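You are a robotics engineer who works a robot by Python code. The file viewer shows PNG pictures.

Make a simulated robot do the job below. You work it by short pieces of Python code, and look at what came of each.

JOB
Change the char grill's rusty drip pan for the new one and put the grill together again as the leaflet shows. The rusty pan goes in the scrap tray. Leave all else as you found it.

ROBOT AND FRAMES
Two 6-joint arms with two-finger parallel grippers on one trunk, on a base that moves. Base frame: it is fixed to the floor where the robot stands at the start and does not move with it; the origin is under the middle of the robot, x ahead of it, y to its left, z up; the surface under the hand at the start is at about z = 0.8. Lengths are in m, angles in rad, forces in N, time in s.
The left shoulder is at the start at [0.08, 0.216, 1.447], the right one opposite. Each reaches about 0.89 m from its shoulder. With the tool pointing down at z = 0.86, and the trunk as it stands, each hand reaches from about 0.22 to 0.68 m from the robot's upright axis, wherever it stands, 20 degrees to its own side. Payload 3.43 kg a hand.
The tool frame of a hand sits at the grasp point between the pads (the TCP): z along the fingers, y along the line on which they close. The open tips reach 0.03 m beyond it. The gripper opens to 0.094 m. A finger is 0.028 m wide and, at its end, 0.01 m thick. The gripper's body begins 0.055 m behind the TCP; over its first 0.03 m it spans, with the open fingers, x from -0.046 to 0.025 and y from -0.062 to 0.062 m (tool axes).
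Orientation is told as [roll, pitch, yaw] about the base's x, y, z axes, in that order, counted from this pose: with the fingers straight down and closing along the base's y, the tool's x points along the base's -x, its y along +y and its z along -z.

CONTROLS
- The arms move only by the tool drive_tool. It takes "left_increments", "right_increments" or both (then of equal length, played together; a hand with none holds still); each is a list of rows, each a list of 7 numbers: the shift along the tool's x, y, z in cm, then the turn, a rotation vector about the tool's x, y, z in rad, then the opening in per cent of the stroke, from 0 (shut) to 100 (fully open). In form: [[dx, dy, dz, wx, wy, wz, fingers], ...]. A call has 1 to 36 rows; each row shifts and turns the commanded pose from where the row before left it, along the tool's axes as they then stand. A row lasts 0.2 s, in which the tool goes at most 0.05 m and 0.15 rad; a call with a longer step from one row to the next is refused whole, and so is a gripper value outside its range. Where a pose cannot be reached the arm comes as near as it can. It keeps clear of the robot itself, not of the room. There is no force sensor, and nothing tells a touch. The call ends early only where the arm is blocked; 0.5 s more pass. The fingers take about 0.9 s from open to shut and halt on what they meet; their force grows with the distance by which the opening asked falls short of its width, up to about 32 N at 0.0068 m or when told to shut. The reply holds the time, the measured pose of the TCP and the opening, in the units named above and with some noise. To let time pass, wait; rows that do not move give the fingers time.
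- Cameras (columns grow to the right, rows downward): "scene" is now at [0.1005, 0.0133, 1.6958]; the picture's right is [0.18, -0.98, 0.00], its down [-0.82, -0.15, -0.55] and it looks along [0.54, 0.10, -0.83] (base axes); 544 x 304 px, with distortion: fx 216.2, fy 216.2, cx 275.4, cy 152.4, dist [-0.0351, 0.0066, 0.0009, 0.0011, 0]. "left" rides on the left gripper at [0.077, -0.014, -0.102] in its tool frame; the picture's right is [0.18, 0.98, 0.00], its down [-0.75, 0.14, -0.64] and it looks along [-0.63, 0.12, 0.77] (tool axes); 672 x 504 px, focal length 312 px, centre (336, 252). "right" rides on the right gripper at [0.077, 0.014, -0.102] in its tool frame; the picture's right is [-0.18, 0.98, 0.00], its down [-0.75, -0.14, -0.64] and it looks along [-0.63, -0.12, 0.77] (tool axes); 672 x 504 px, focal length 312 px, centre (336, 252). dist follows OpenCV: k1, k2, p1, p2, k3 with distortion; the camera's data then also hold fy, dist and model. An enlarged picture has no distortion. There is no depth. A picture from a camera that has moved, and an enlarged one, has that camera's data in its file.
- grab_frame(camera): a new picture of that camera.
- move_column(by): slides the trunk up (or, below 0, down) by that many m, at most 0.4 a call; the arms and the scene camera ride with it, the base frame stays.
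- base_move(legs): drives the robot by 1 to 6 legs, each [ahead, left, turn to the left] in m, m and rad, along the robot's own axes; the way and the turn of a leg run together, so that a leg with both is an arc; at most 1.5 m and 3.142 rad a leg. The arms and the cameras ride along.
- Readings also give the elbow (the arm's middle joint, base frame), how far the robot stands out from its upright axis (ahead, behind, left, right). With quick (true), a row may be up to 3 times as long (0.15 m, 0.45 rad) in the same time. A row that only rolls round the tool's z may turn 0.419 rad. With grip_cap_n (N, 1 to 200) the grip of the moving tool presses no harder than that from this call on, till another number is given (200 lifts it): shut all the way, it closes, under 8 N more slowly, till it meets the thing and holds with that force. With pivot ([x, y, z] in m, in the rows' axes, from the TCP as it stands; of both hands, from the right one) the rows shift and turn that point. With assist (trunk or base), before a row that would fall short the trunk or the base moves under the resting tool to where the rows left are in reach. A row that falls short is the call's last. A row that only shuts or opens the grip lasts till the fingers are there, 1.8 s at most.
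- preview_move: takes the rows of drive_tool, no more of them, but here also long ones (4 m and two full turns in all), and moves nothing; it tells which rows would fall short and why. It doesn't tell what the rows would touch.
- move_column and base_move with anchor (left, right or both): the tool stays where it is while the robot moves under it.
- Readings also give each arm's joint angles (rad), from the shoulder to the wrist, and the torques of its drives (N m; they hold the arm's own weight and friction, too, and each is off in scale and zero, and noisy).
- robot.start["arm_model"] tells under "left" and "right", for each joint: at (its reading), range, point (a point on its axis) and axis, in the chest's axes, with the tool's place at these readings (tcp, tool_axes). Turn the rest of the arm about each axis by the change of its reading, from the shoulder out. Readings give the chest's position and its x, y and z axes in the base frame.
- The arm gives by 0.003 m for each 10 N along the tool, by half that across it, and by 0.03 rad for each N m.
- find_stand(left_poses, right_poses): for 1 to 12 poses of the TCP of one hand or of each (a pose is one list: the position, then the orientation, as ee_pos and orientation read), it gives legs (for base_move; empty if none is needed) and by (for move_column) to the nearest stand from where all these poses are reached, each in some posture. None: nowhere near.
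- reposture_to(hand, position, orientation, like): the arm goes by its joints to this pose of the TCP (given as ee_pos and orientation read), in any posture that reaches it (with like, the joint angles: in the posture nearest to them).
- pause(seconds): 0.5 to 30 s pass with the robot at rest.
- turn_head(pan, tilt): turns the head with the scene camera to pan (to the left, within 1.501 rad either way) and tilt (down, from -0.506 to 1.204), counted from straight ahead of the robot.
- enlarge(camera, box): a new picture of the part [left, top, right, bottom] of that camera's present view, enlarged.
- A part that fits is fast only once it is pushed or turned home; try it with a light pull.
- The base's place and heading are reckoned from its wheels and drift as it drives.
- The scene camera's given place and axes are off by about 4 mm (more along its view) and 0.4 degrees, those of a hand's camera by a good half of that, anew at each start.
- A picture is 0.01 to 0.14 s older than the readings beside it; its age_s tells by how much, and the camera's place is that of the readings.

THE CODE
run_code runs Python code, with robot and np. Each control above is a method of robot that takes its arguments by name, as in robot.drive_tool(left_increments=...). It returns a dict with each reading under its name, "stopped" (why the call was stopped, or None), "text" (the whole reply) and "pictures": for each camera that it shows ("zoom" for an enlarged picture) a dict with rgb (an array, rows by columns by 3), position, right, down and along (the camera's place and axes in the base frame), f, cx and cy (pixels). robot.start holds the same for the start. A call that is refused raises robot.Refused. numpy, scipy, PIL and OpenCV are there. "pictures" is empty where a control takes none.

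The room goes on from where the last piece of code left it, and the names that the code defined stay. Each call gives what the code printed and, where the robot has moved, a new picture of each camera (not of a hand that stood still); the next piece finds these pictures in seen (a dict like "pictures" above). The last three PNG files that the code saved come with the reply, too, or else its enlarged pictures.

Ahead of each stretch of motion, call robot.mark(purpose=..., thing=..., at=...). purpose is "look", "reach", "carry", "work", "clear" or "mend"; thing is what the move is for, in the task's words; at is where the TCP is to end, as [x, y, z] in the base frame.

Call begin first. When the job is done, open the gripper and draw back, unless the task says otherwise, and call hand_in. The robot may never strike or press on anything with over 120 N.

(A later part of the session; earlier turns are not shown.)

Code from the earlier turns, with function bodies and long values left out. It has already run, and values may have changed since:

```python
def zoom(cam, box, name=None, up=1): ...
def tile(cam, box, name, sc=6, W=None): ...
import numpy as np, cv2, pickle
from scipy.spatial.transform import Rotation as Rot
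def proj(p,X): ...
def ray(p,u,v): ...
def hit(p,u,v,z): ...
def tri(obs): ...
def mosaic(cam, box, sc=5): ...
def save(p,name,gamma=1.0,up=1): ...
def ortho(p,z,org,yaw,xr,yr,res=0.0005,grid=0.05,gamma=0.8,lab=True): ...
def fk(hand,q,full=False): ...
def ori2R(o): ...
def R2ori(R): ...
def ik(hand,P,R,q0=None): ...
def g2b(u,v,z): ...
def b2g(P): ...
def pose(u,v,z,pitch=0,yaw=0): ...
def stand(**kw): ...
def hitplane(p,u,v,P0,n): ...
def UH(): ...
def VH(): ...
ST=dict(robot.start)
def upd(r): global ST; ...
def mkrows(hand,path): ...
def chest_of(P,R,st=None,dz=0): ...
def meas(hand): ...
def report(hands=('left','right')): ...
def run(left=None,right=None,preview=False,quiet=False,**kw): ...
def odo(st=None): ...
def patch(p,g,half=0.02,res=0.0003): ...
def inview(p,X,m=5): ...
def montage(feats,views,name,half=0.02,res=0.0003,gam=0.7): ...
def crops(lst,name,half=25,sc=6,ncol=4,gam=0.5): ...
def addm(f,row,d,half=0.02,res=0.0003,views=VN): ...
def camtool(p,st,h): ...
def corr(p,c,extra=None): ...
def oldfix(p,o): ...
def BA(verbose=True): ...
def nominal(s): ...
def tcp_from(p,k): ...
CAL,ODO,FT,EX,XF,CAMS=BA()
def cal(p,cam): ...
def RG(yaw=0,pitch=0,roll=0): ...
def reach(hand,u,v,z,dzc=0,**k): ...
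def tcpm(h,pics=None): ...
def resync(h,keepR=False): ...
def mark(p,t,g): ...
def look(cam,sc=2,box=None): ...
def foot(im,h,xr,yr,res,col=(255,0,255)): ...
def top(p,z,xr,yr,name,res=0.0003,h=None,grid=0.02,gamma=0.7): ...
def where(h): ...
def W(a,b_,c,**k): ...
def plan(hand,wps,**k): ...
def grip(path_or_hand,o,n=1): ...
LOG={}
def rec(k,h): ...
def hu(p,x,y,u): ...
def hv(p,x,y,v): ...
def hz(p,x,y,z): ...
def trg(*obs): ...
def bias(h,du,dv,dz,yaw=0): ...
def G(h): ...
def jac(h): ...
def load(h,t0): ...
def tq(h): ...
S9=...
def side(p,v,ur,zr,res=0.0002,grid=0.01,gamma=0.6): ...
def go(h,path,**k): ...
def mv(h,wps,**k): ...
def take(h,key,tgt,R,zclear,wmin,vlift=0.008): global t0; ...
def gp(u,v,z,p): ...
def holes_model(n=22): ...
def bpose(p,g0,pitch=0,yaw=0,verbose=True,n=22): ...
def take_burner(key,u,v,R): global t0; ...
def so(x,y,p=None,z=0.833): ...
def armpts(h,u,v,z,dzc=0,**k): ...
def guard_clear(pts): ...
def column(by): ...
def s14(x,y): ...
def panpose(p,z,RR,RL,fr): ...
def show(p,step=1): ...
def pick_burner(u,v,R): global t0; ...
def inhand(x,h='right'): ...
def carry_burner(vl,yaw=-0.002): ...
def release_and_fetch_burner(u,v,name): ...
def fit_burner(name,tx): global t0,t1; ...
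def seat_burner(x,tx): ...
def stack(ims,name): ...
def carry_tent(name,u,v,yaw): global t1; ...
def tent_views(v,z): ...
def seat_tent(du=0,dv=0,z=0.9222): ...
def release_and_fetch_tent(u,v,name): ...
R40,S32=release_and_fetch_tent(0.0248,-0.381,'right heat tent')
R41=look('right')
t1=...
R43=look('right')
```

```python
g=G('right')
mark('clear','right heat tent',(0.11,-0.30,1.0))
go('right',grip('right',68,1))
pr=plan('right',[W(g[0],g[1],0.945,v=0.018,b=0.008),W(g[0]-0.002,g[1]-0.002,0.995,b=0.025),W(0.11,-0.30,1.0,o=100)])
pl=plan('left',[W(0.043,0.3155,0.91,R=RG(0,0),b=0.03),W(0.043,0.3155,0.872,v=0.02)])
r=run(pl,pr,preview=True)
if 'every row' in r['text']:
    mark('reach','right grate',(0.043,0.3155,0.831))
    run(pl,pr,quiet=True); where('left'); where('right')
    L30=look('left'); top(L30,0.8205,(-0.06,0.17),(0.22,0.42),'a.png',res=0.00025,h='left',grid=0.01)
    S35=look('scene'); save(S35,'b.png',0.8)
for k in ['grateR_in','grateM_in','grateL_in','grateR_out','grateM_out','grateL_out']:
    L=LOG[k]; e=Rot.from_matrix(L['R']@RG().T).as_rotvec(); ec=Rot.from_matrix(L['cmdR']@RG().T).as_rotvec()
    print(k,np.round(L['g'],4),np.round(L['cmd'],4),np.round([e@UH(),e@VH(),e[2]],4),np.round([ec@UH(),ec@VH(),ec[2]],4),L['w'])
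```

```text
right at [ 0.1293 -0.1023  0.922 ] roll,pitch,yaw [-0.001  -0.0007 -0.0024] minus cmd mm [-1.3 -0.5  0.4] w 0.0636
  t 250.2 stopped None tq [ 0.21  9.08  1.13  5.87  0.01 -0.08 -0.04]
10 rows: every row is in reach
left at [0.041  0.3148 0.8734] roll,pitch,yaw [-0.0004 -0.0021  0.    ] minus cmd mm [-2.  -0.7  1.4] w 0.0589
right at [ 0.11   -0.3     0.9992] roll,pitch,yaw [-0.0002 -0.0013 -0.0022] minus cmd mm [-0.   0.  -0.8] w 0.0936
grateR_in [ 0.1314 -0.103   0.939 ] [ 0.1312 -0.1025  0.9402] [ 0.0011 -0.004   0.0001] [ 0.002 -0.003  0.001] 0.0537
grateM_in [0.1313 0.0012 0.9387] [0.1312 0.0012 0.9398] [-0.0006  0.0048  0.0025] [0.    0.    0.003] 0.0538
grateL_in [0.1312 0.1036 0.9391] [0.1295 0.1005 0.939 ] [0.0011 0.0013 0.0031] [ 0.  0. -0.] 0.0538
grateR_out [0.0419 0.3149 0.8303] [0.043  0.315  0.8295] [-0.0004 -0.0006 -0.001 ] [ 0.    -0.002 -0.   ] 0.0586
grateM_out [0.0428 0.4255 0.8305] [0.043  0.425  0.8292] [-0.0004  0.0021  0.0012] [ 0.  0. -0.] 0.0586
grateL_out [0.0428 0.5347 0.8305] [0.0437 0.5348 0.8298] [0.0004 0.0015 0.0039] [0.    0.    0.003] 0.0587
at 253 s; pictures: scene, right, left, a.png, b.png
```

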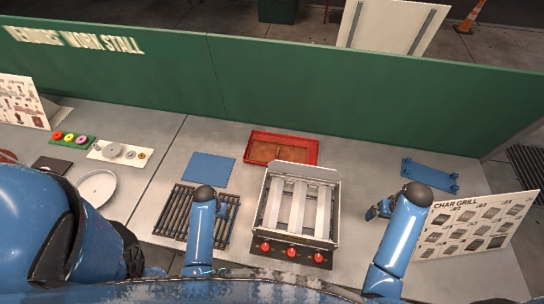

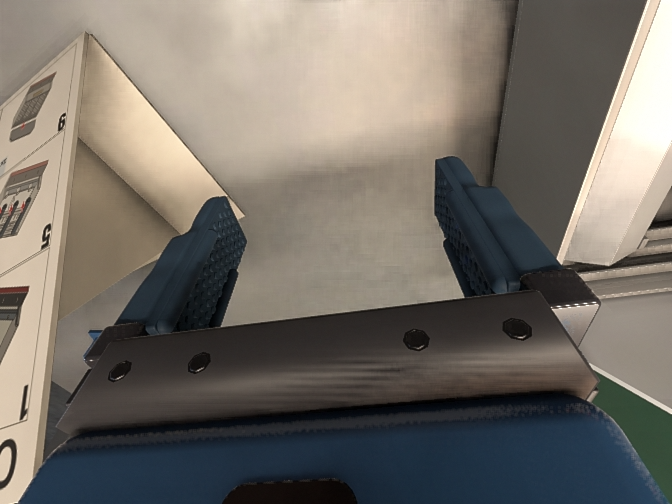

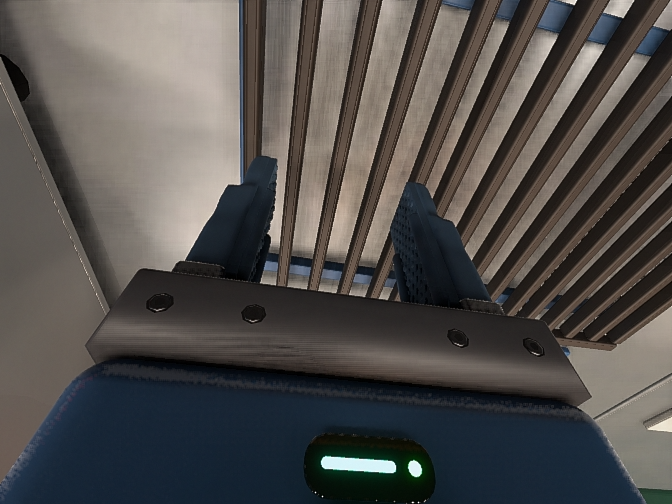

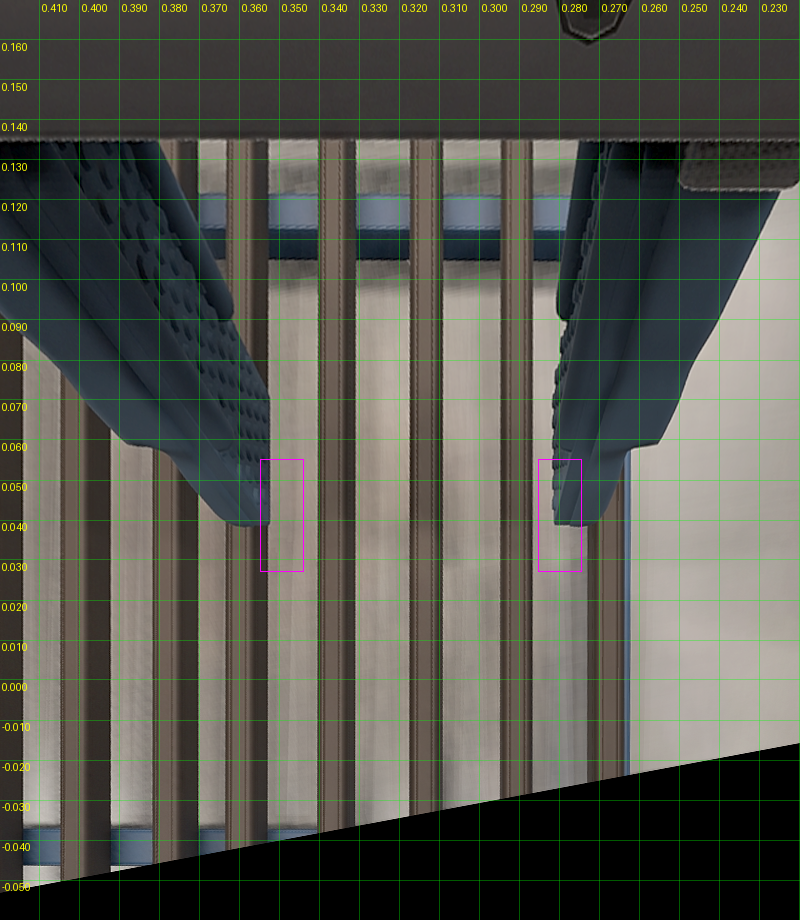

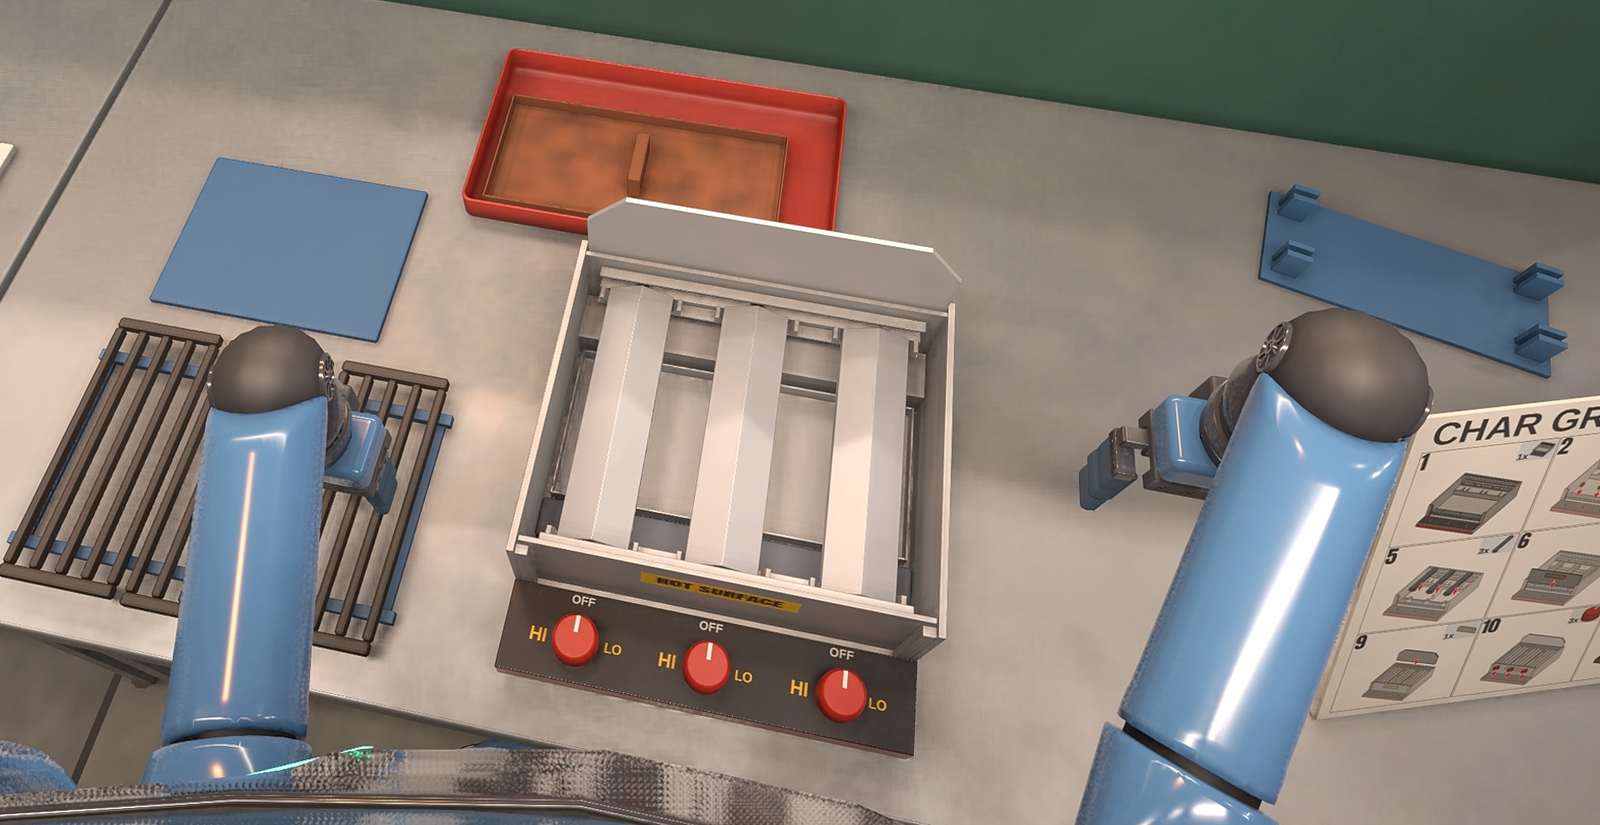

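```python
a=top(S9,0.904,(0.20,0.26),(-0.16,0.16),None,res=0.00022,grid=0.01)
b=top(S9,0.904,(0.0,0.05),(-0.16,0.16),None,res=0.00022,grid=0.01)
c=top(S35,0.904,(0.20,0.26),(-0.16,0.16),None,res=0.00022,grid=0.01)
d=top(S35,0.904,(0.0,0.05),(-0.16,0.16),None,res=0.00022,grid=0.01)
stack([a,c,b,d],'a.png')
ims=[top(s,0.8205,ur,(0.25,0.60),None,res=0.00022,grid=0.01) for s,ur in((S35,(0.13,0.18)),(S32,(0.13,0.18)),(S35,(-0.095,-0.05)),(S32,(-0.095,-0.05)))]
stack(ims,'b.png')
S3=CAMS['S3']
ims=[top(s,0.929,ur,(-0.17,0.17),None,res=0.00022,grid=0.01) for s,ur in((S3,(0.22,0.27)),(S35,(0.22,0.27)),(S3,(-0.005,0.04)),(S35,(-0.005,0.04)))]
stack(ims,'c.png')
```

```text
at 253 s; pictures: a.png, b.png, c.png
```

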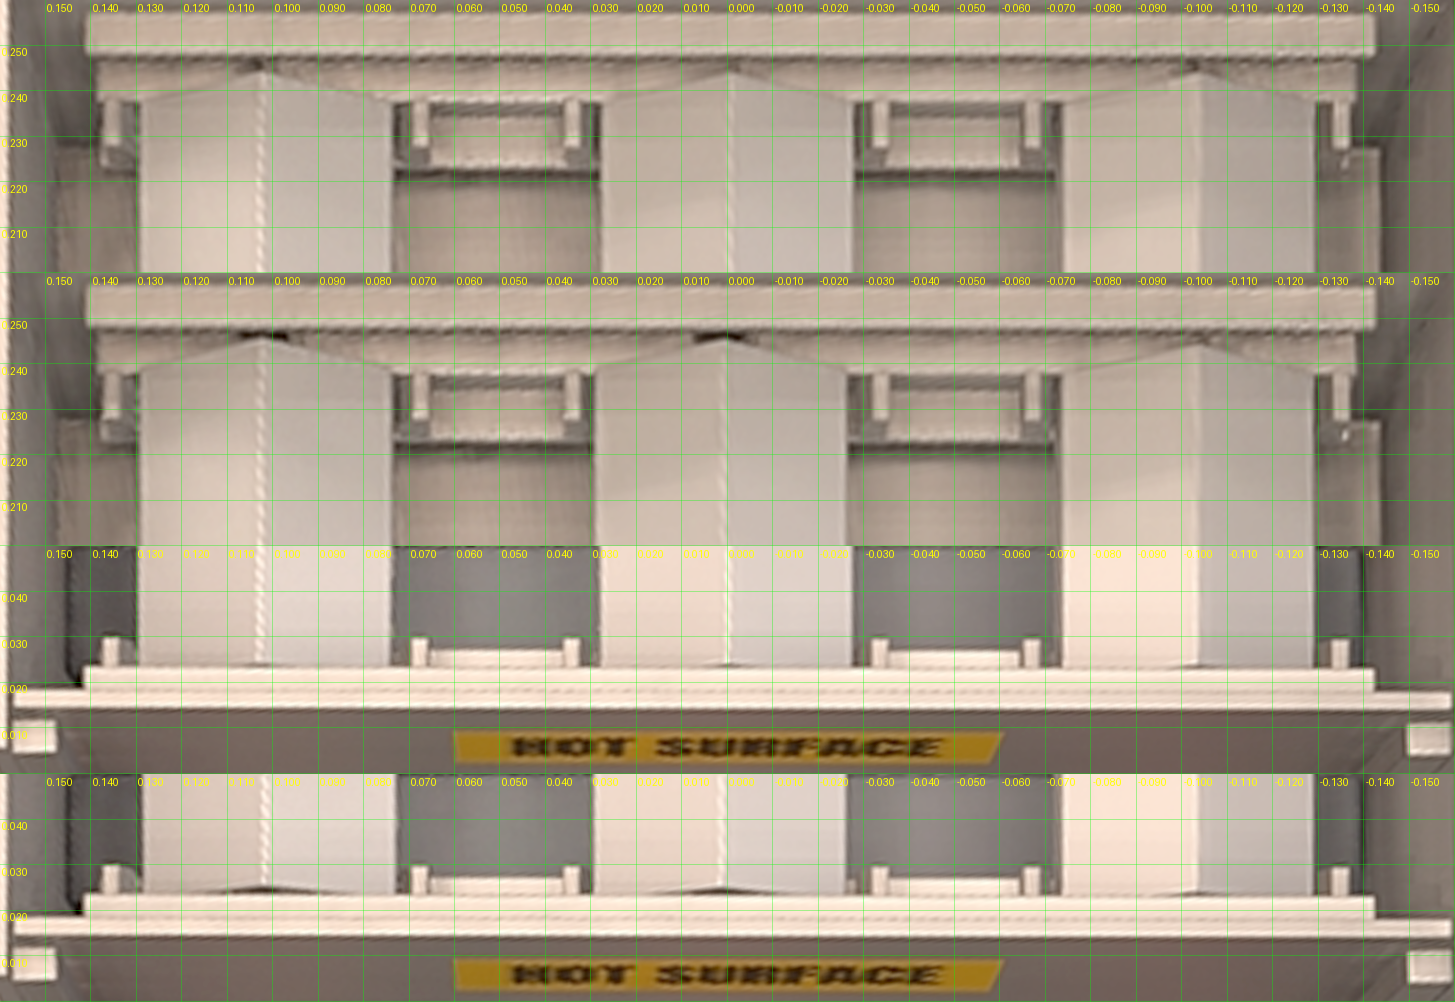

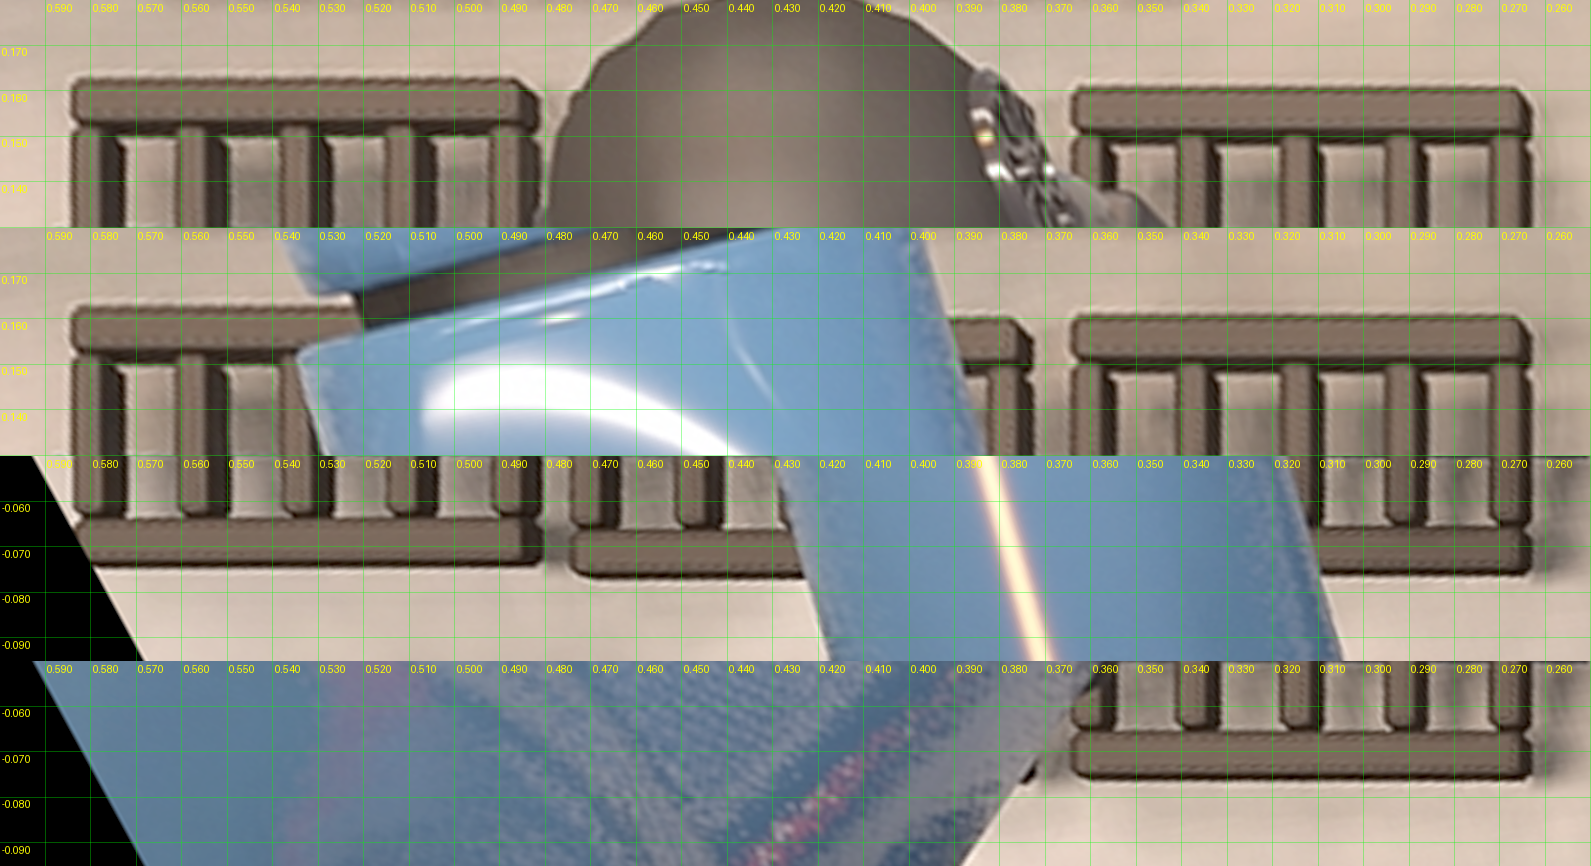

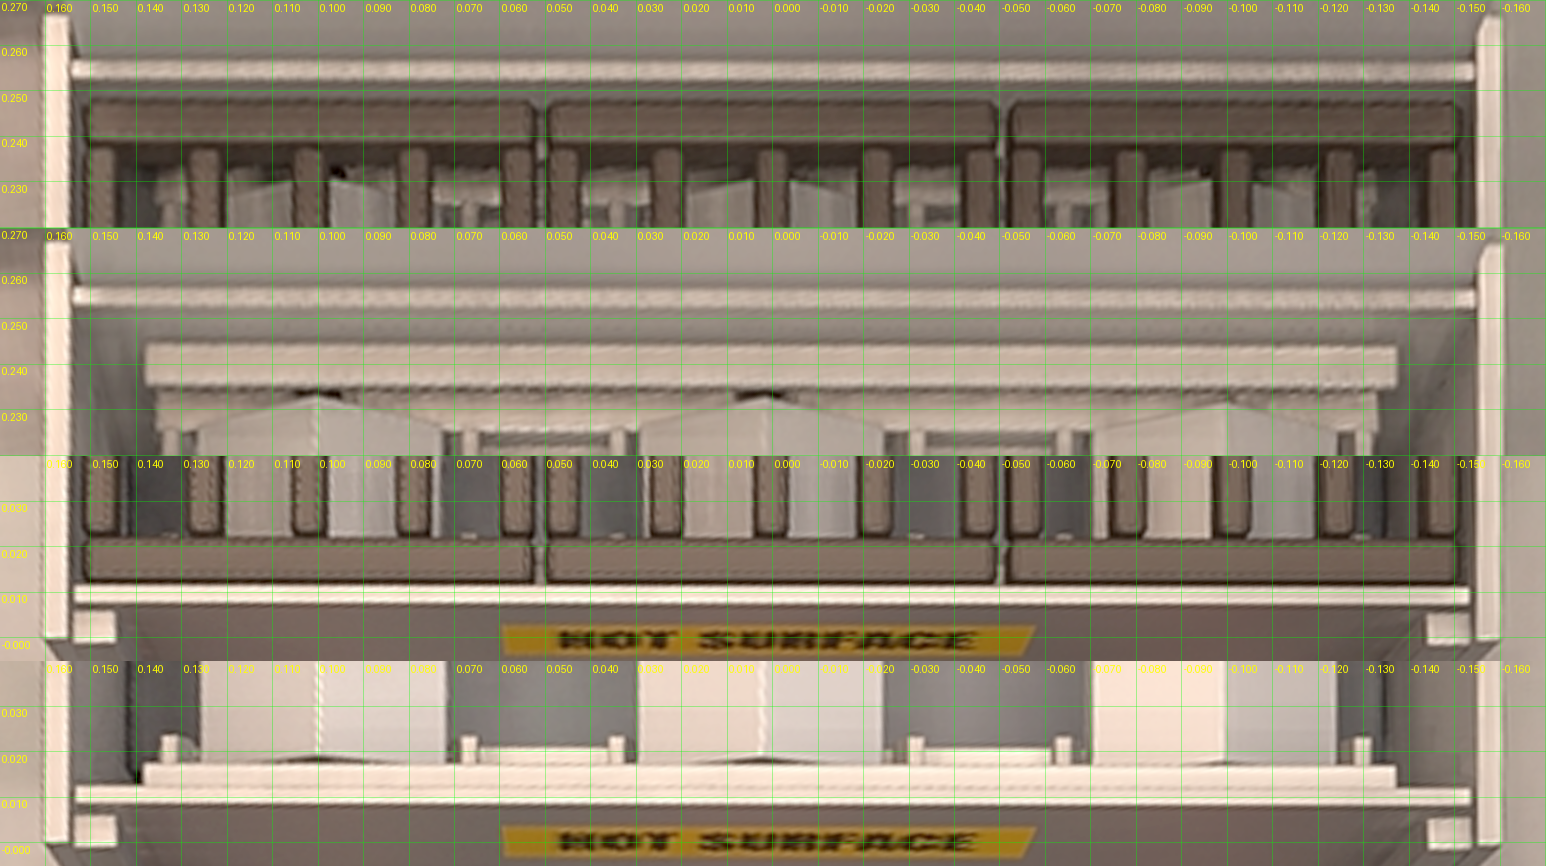

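```python
mv('left',[W(0.0435,0.3147,0.858,R=RG(0,0.001),v=0.012,b=0.004),W(0.0435,0.3147,0.8302,v=0.010)],vend=0.004); t0=tq('left')
L31=look('left'); top(L31,0.8205,(-0.02,0.12),(0.25,0.38),'a.png',res=0.0002,h='left',grid=0.01)
```

```text
left at [0.0419 0.3143 0.831 ] roll,pitch,yaw [-0.0005 -0.0019 -0.0006] minus cmd mm [-1.6 -0.4  0.8] w 0.0589
  t 254.1 stopped None tq [ 0.74  3.18  2.21  5.77 -0.13  0.1  -0.06]
at 254 s; pictures: scene, left, a.png
```

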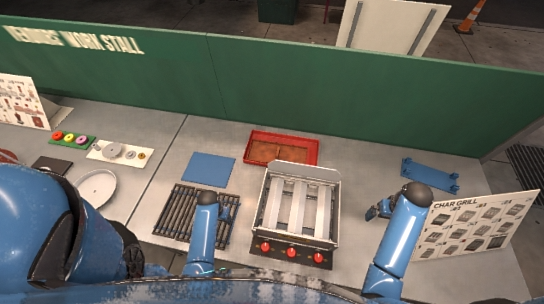

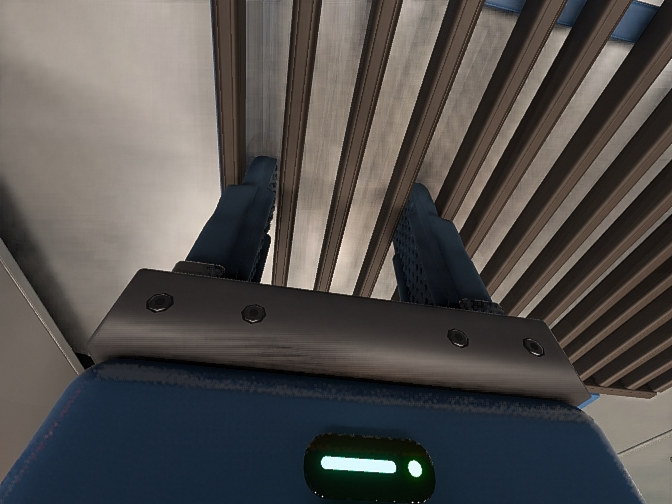

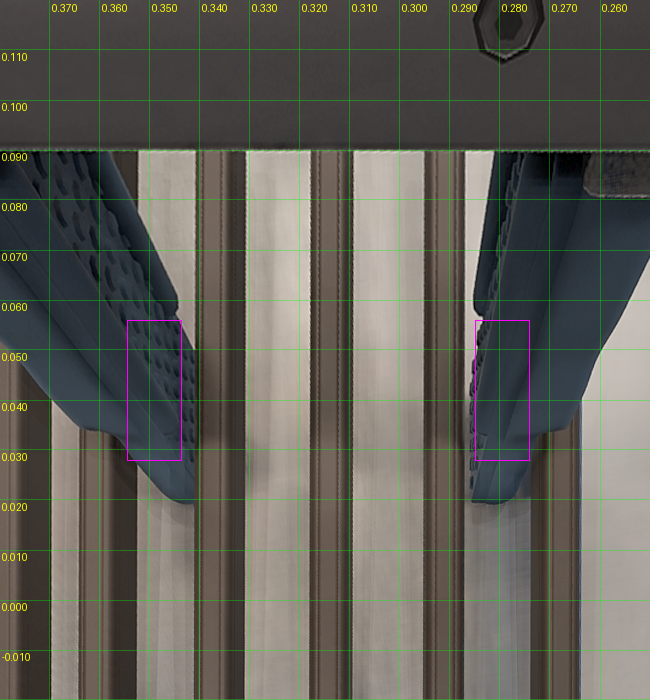

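```python
def grip_grate(key,name,dest):
    global t0
    t0=tq('left'); go('left',grip('left',0,2)); rec(key,'left'); pic0=look('left'); LOG[key]['pic']=pic0
    if not 0.052<ST['left_width']<0.0555: return None
    g=G('left'); mark('carry',name,dest)
    mv('left',[W(g[0],g[1],g[2]+0.008,v=0.004)],acc=0.004,vend=0.004); load('left',t0)
    pic=look('left'); save(pic0,'a.png',0.8); save(pic,'b.png',0.8); return pic
L32=grip_grate('grateR_re','right grate',(0.1315,-0.1025,0.94))
```

```text
left at [0.0424 0.3145 0.831 ] roll,pitch,yaw [ 0.0005 -0.0017  0.0004] minus cmd mm [-1.1 -0.2  0.8] w 0.0537
  t 255.2 stopped None tq [ 0.52  1.56  2.16  5.35 -0.4  -0.12  0.11]
left at [0.0431 0.3147 0.8393] roll,pitch,yaw [-0.0005  0.0039  0.0005] minus cmd mm [-0.4  0.   1.1] w 0.0537
  t 257.0 stopped None tq [ 1.06  6.63  2.18  8.21 -0.12  0.17 -0.1 ]
  load [ 3.08  2.34  6.66 -0.48  0.56 -0.04] fz only 10.2 dtq [ 0.32  3.45  2.44  0.01  0.07 -0.04]
at 257 s; pictures: scene, left, a.png, b.png
```

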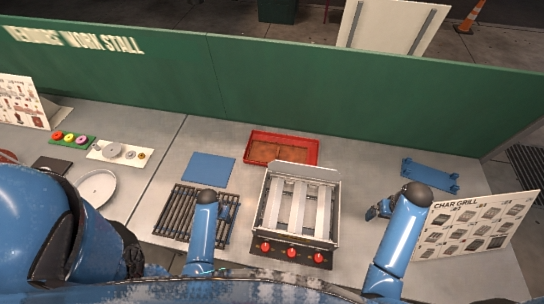

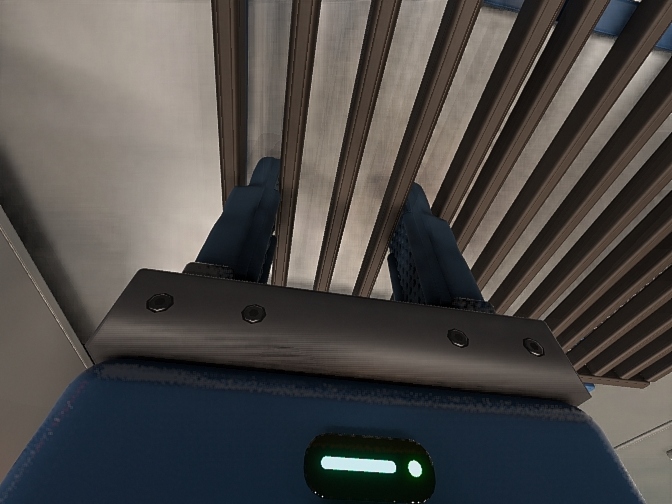

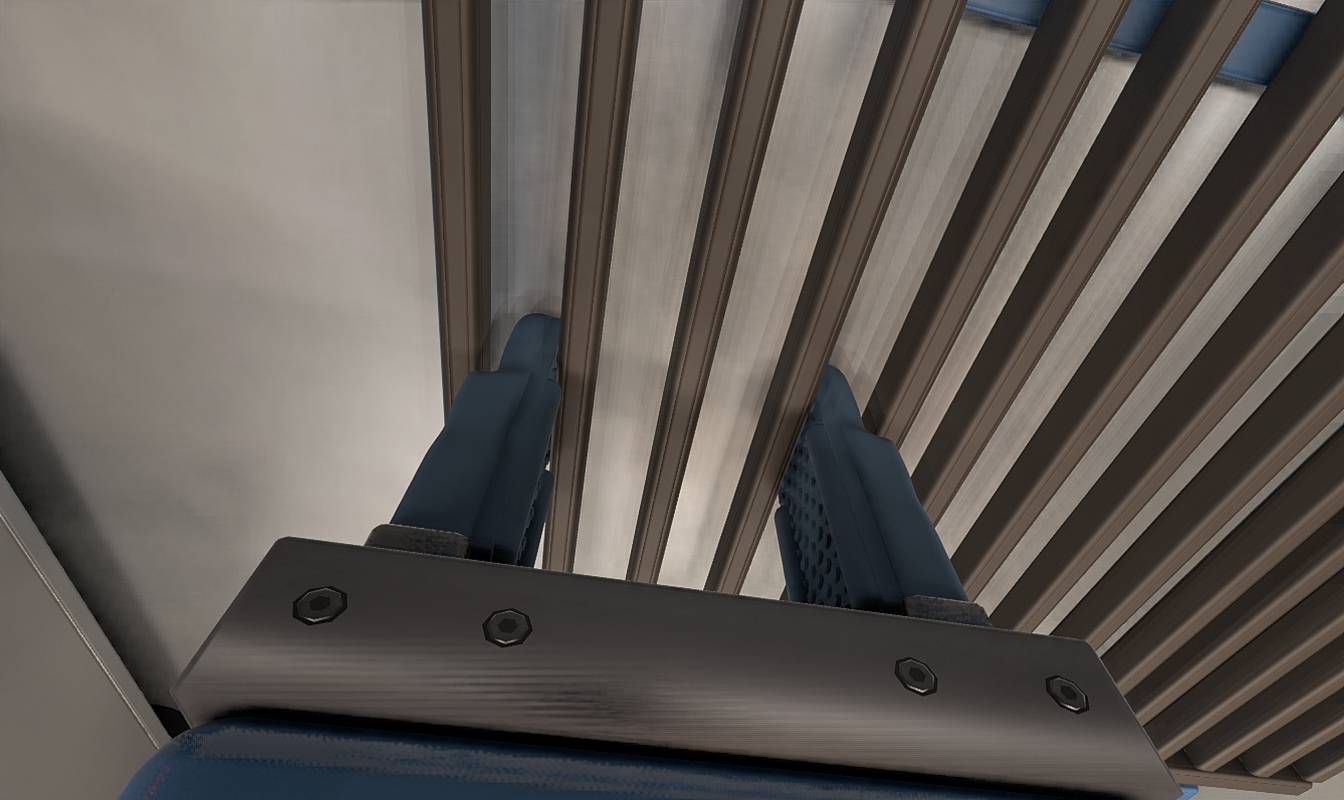

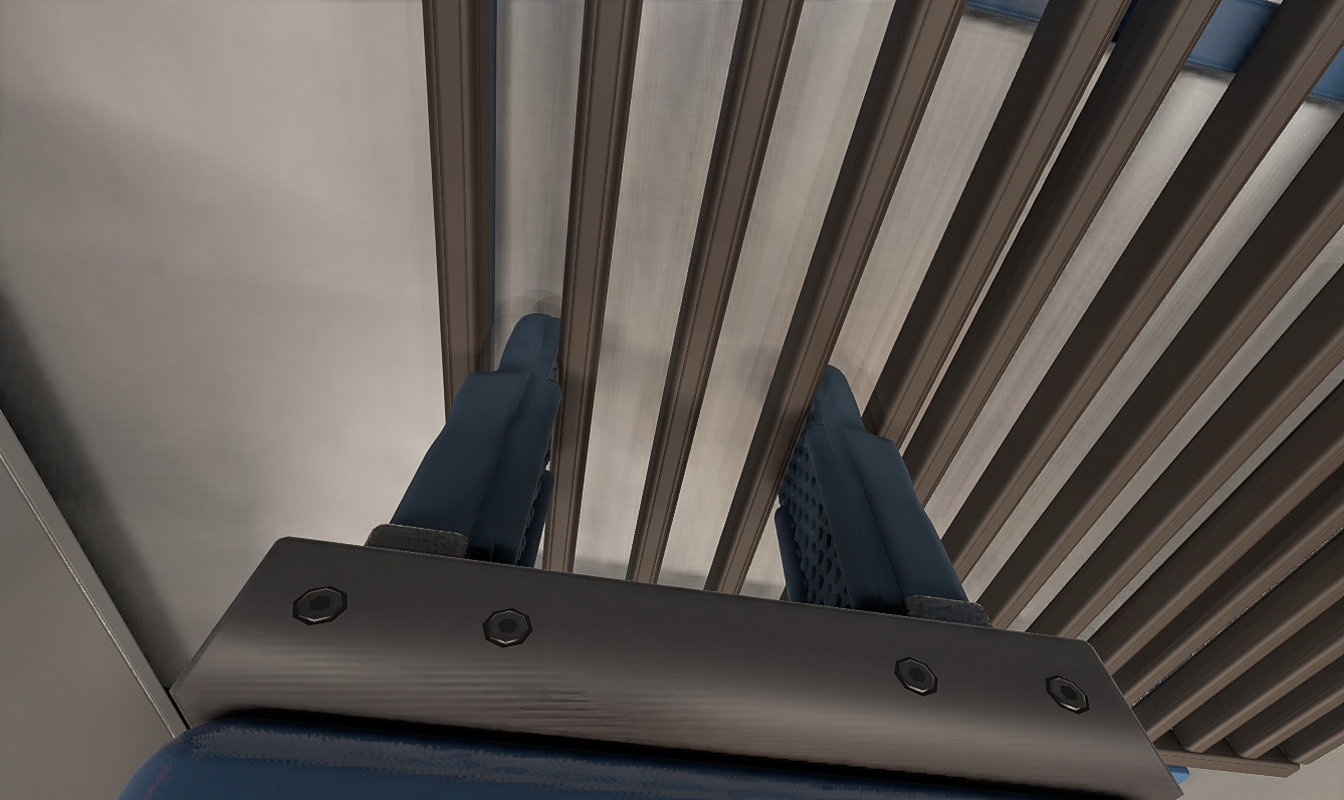

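```python
def carry_grate(u,v,yaw=0.0,zh=0.9615):
    global t1
    g=G('left'); mid=min(g[1]-0.012,0.33)
    p=plan('left',[W(g[0],g[1],g[2]+0.02,v=0.008,b=0),W(g[0],g[1],g[2]+0.05,v=0.02,b=0.02),W(0.062,mid,0.987,v=0.035,b=0.035),W(u-0.008,v+0.012,0.987,R=RG(yaw,0,0),v=0.04,b=0.012),W(u,v,0.975,v=0.012,b=0.006),W(u,v,zh,v=0.007)],acc=0.007,vend=0.003)
    r=run(left=p,preview=True)
    if 'every row' in r['text']: go('left',p); t1=tq('left')
def grate_views(v,z,name='b.png'):
    s=look('scene',box=[245,150,355,260])
    a=top(s,z,(0.215,0.27),(v-0.08,v+0.08),None,res=0.00015,grid=0.01); b=top(s,z,(-0.005,0.045),(v-0.08,v+0.08),None,res=0.00015,grid=0.01); stack([a,b],name); return s
carry_grate(0.1325,-0.1018)
L33=look('left'); save(L33,'a.png',0.8); S36=grate_views(-0.102,0.951)
R44=look('right'); save(R44,'c.png',0.8)
```

```text
23 rows: every row is in reach
left at [ 0.1322 -0.1023  0.9631] roll,pitch,yaw [-0.0008  0.0033  0.0003] minus cmd mm [-0.3 -0.5  1.6] w 0.0537
  t 262.7 stopped None tq [ 0.78 20.23  2.2   8.77 -0.1   0.07 -0.04]
at 263 s; pictures: scene, left, a.png, b.png, c.png
```

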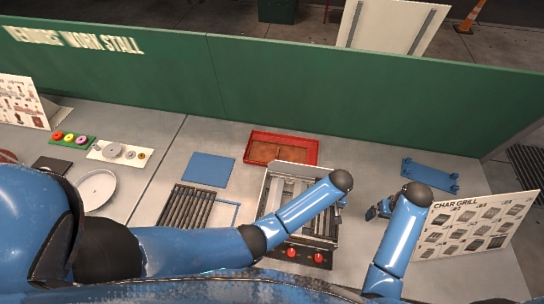

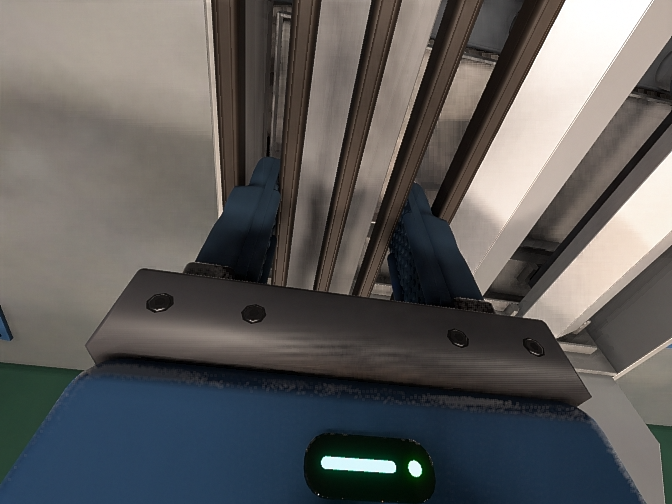

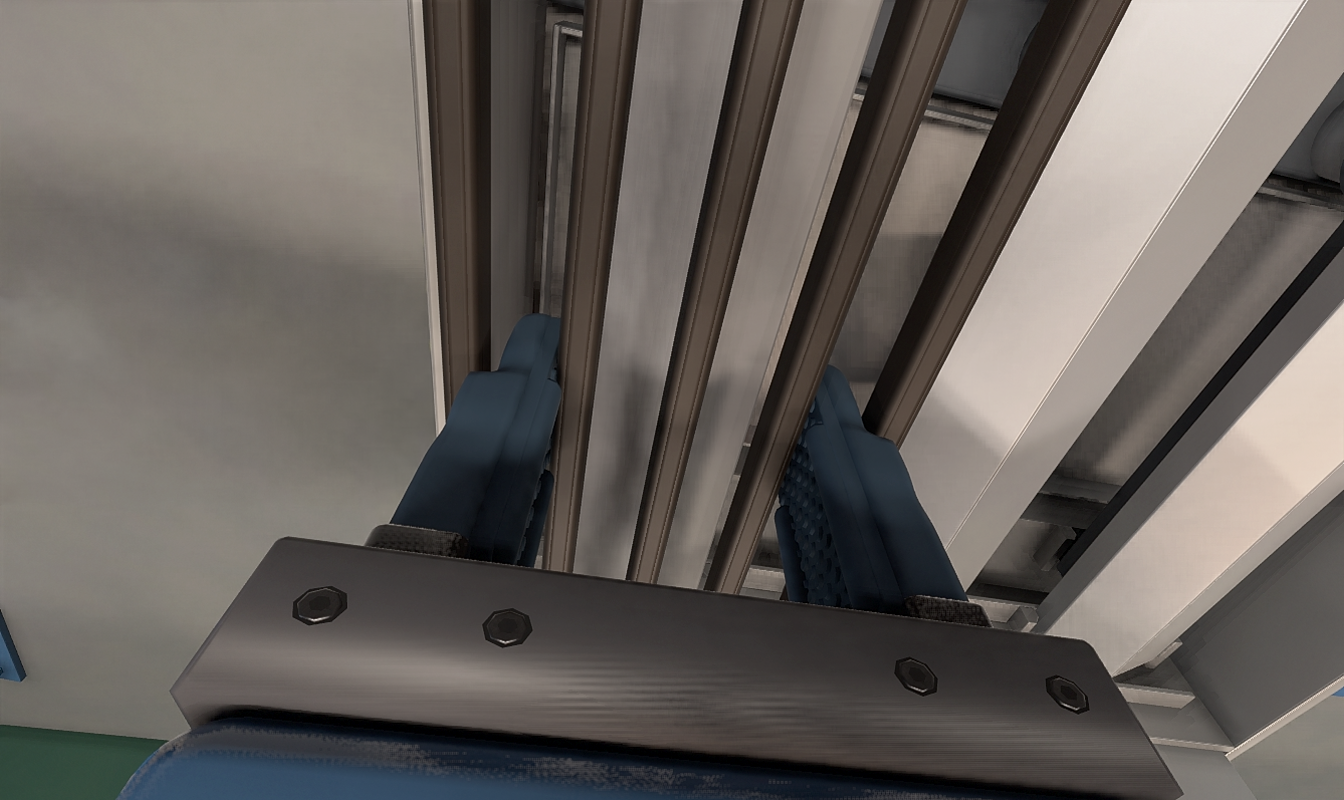

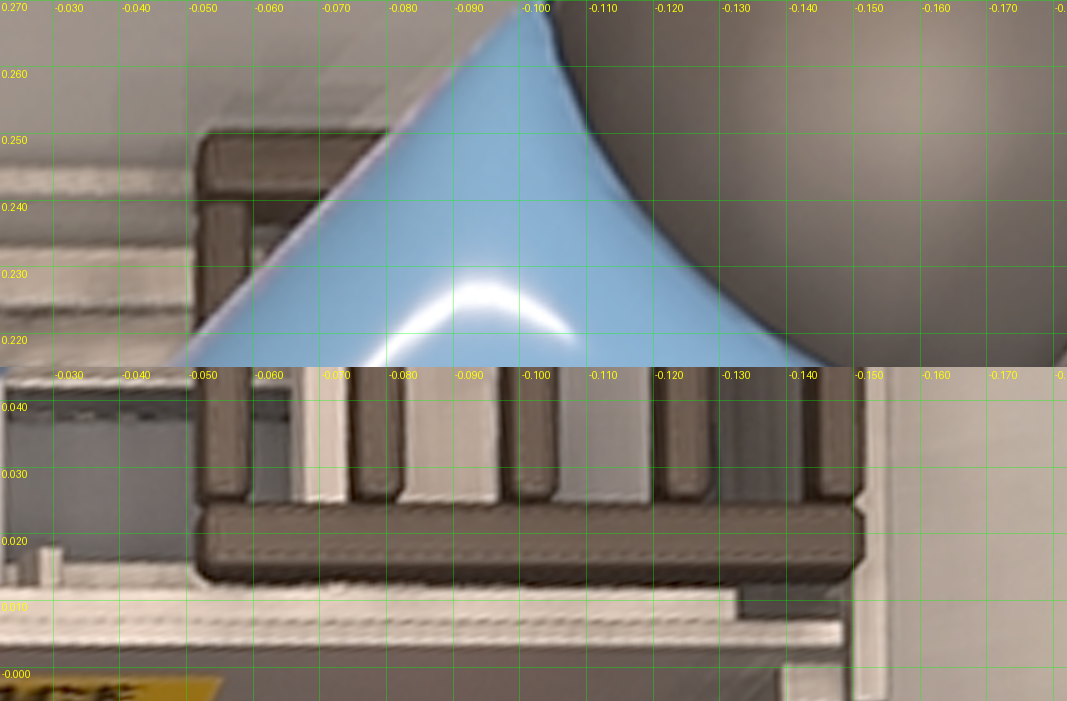

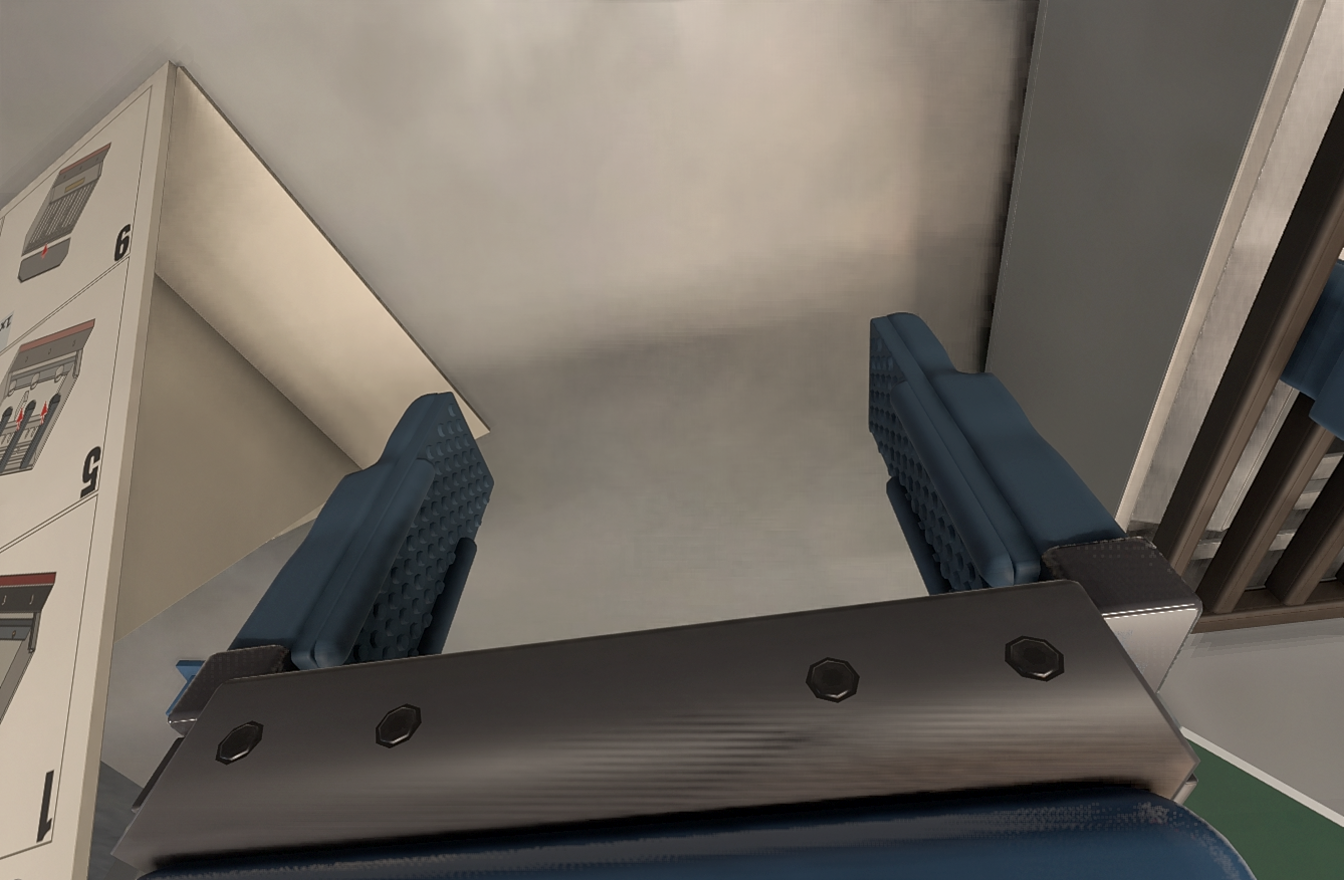

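```python
def seat_grate(du,dv,z=0.9368,R=None):
    g=G('left'); k={'R':R} if R is not None else {}
    mv('left',[W(g[0]+du*0.5,g[1]+dv,g[2]-0.005,v=0.004,b=0.002,**k),W(g[0]+du,g[1]+dv,0.944,v=0.005,b=0.002),W(g[0]+du,g[1]+dv,z,v=0.004)],acc=0.005,vend=0.003); load('left',t1)
seat_grate(-0.0015,-0.0002)
L34=look('left'); save(L34,'a.png',0.8); S37=grate_views(-0.102,0.929)
```

```text
left at [ 0.1304 -0.1021  0.939 ] roll,pitch,yaw [-0.0004 -0.0005  0.0021] minus cmd mm [-0.6 -0.1  2.2] w 0.0537
  t 264.2 stopped None tq [ 0.91 17.54  2.1   6.77  0.2   0.17 -0.13]
  load [ 1.18 -0.55 -6.7  -0.16  0.39 -0.09] fz only -5.8 dtq [ 0.13 -2.69 -2.    0.3   0.1  -0.09]
at 264 s; pictures: scene, left, a.png, b.png
```

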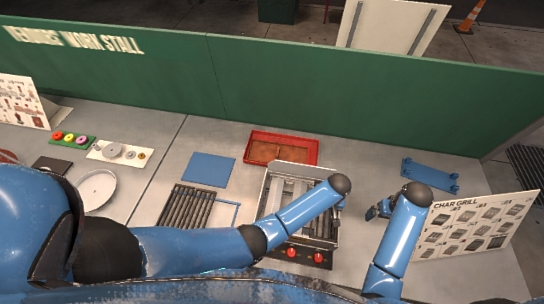

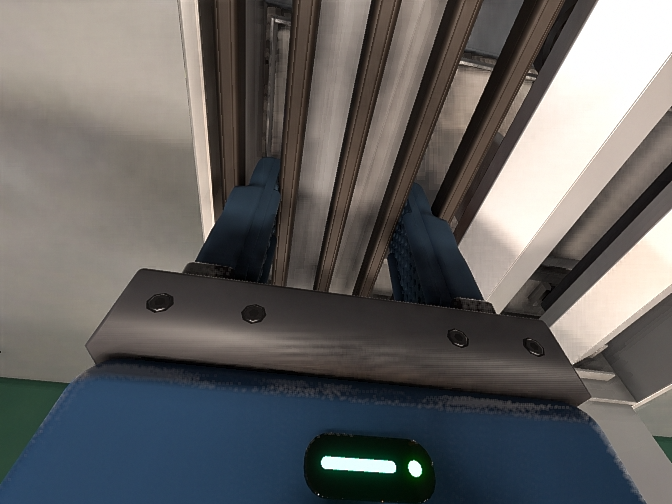

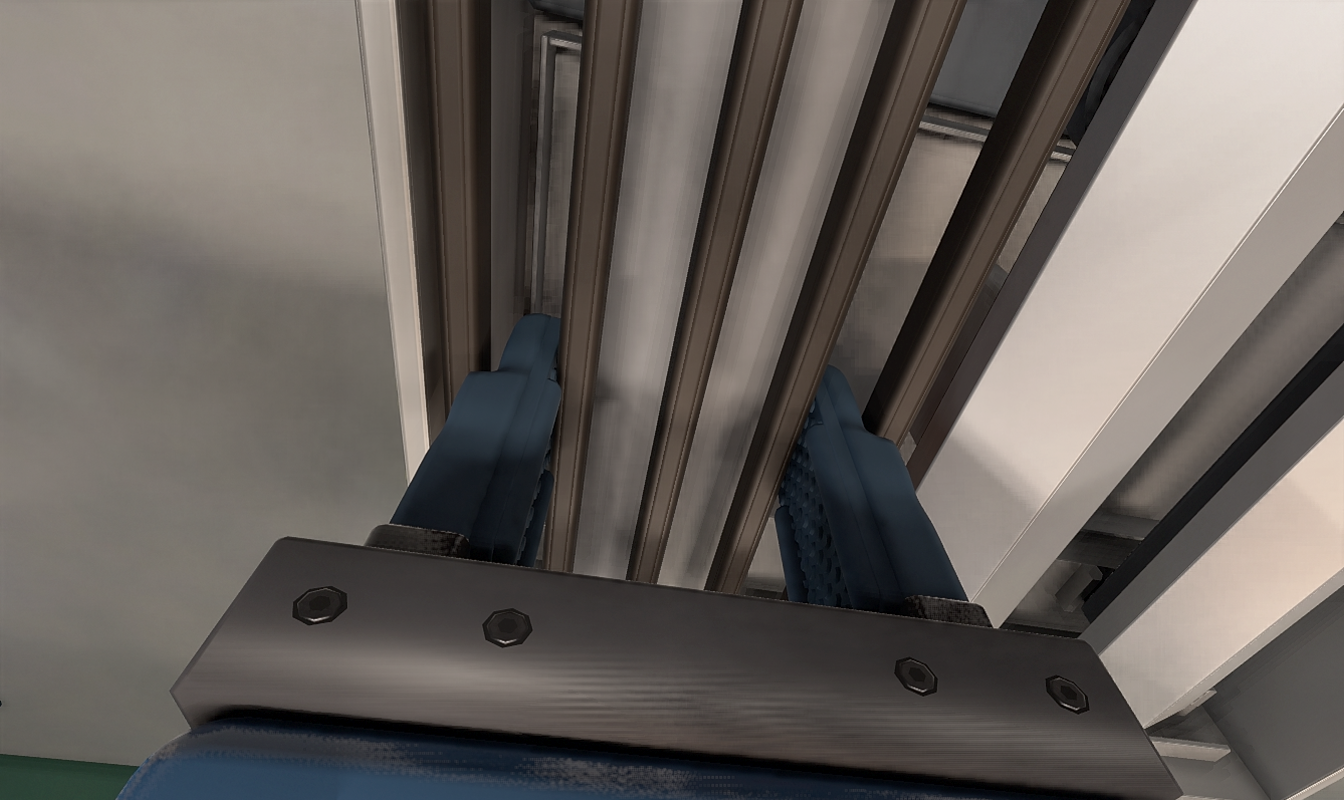

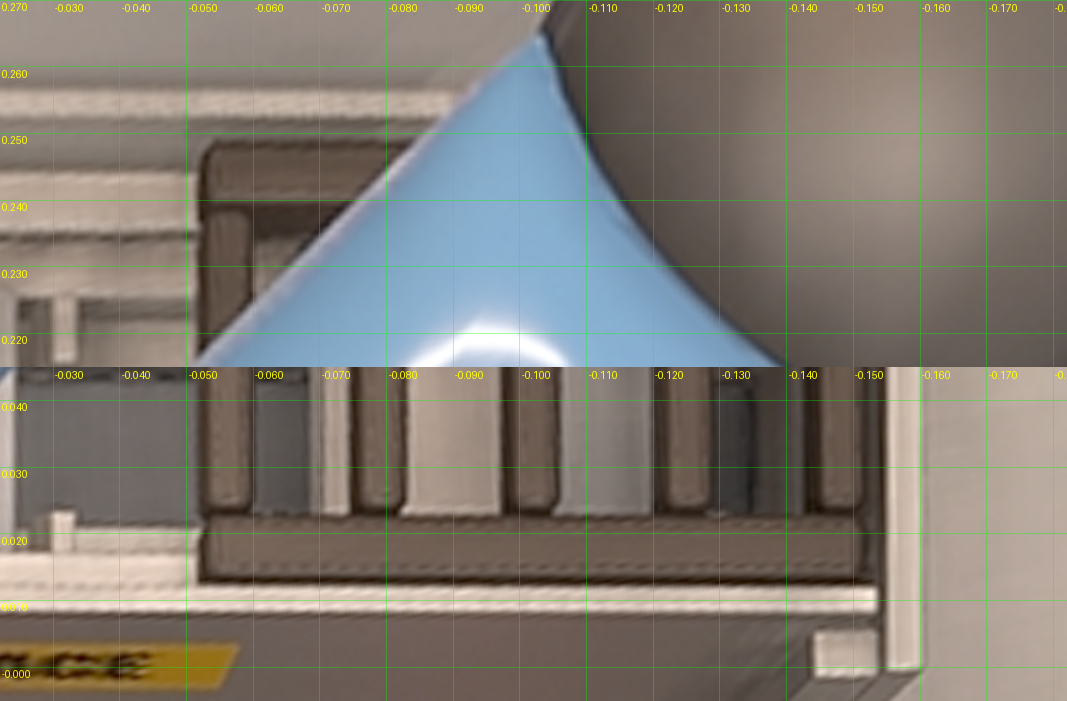

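```python
def release_and_fetch_grate(u,v,name):
    g=G('left')
    mark('clear','grate',(g[0],g[1],0.99))
    go('left',grip('left',62.5,1))
    p=plan('left',[W(g[0],g[1],0.966,v=0.012,b=0.004),W(g[0]-0.002,g[1]+0.003,0.992,b=0.015),W(0.07,0.30,0.985,R=RG(0,0),b=0.05),W(u,v,0.90,b=0.02),W(u,v,0.868,v=0.018)])
    r=run(left=p,preview=True)
    if 'every row' not in r['text']: return
    mark('reach',name,(u,v,0.831)); go('left',p)
    pic=look('left'); top(pic,0.8205,(-0.05,0.14),(v-0.08,v+0.08),'a.png',res=0.0002,h='left',grid=0.01)
    s=look('scene'); save(s,'b.png',0.8); return pic,s
L35,S38=release_and_fetch_grate(0.043,0.4245,'middle grate')
```

```text
left at [ 0.1305 -0.1022  0.9373] roll,pitch,yaw [-0.0001  0.001   0.0028] minus cmd mm [-0.5 -0.2  0.5] w 0.0588
  t 265.2 stopped None tq [ 0.76 15.71  2.12  6.12 -0.11  0.06 -0.03]
19 rows: every row is in reach
left at [0.0422 0.424  0.8704] roll,pitch,yaw [0.     0.0015 0.0001] minus cmd mm [-0.8 -0.5  2.4] w 0.0588
  t 269.4 stopped None tq [ 0.74  5.52  2.2   6.21 -0.21  0.1  -0.03]
at 269 s; pictures: scene, left, a.png, b.png
```

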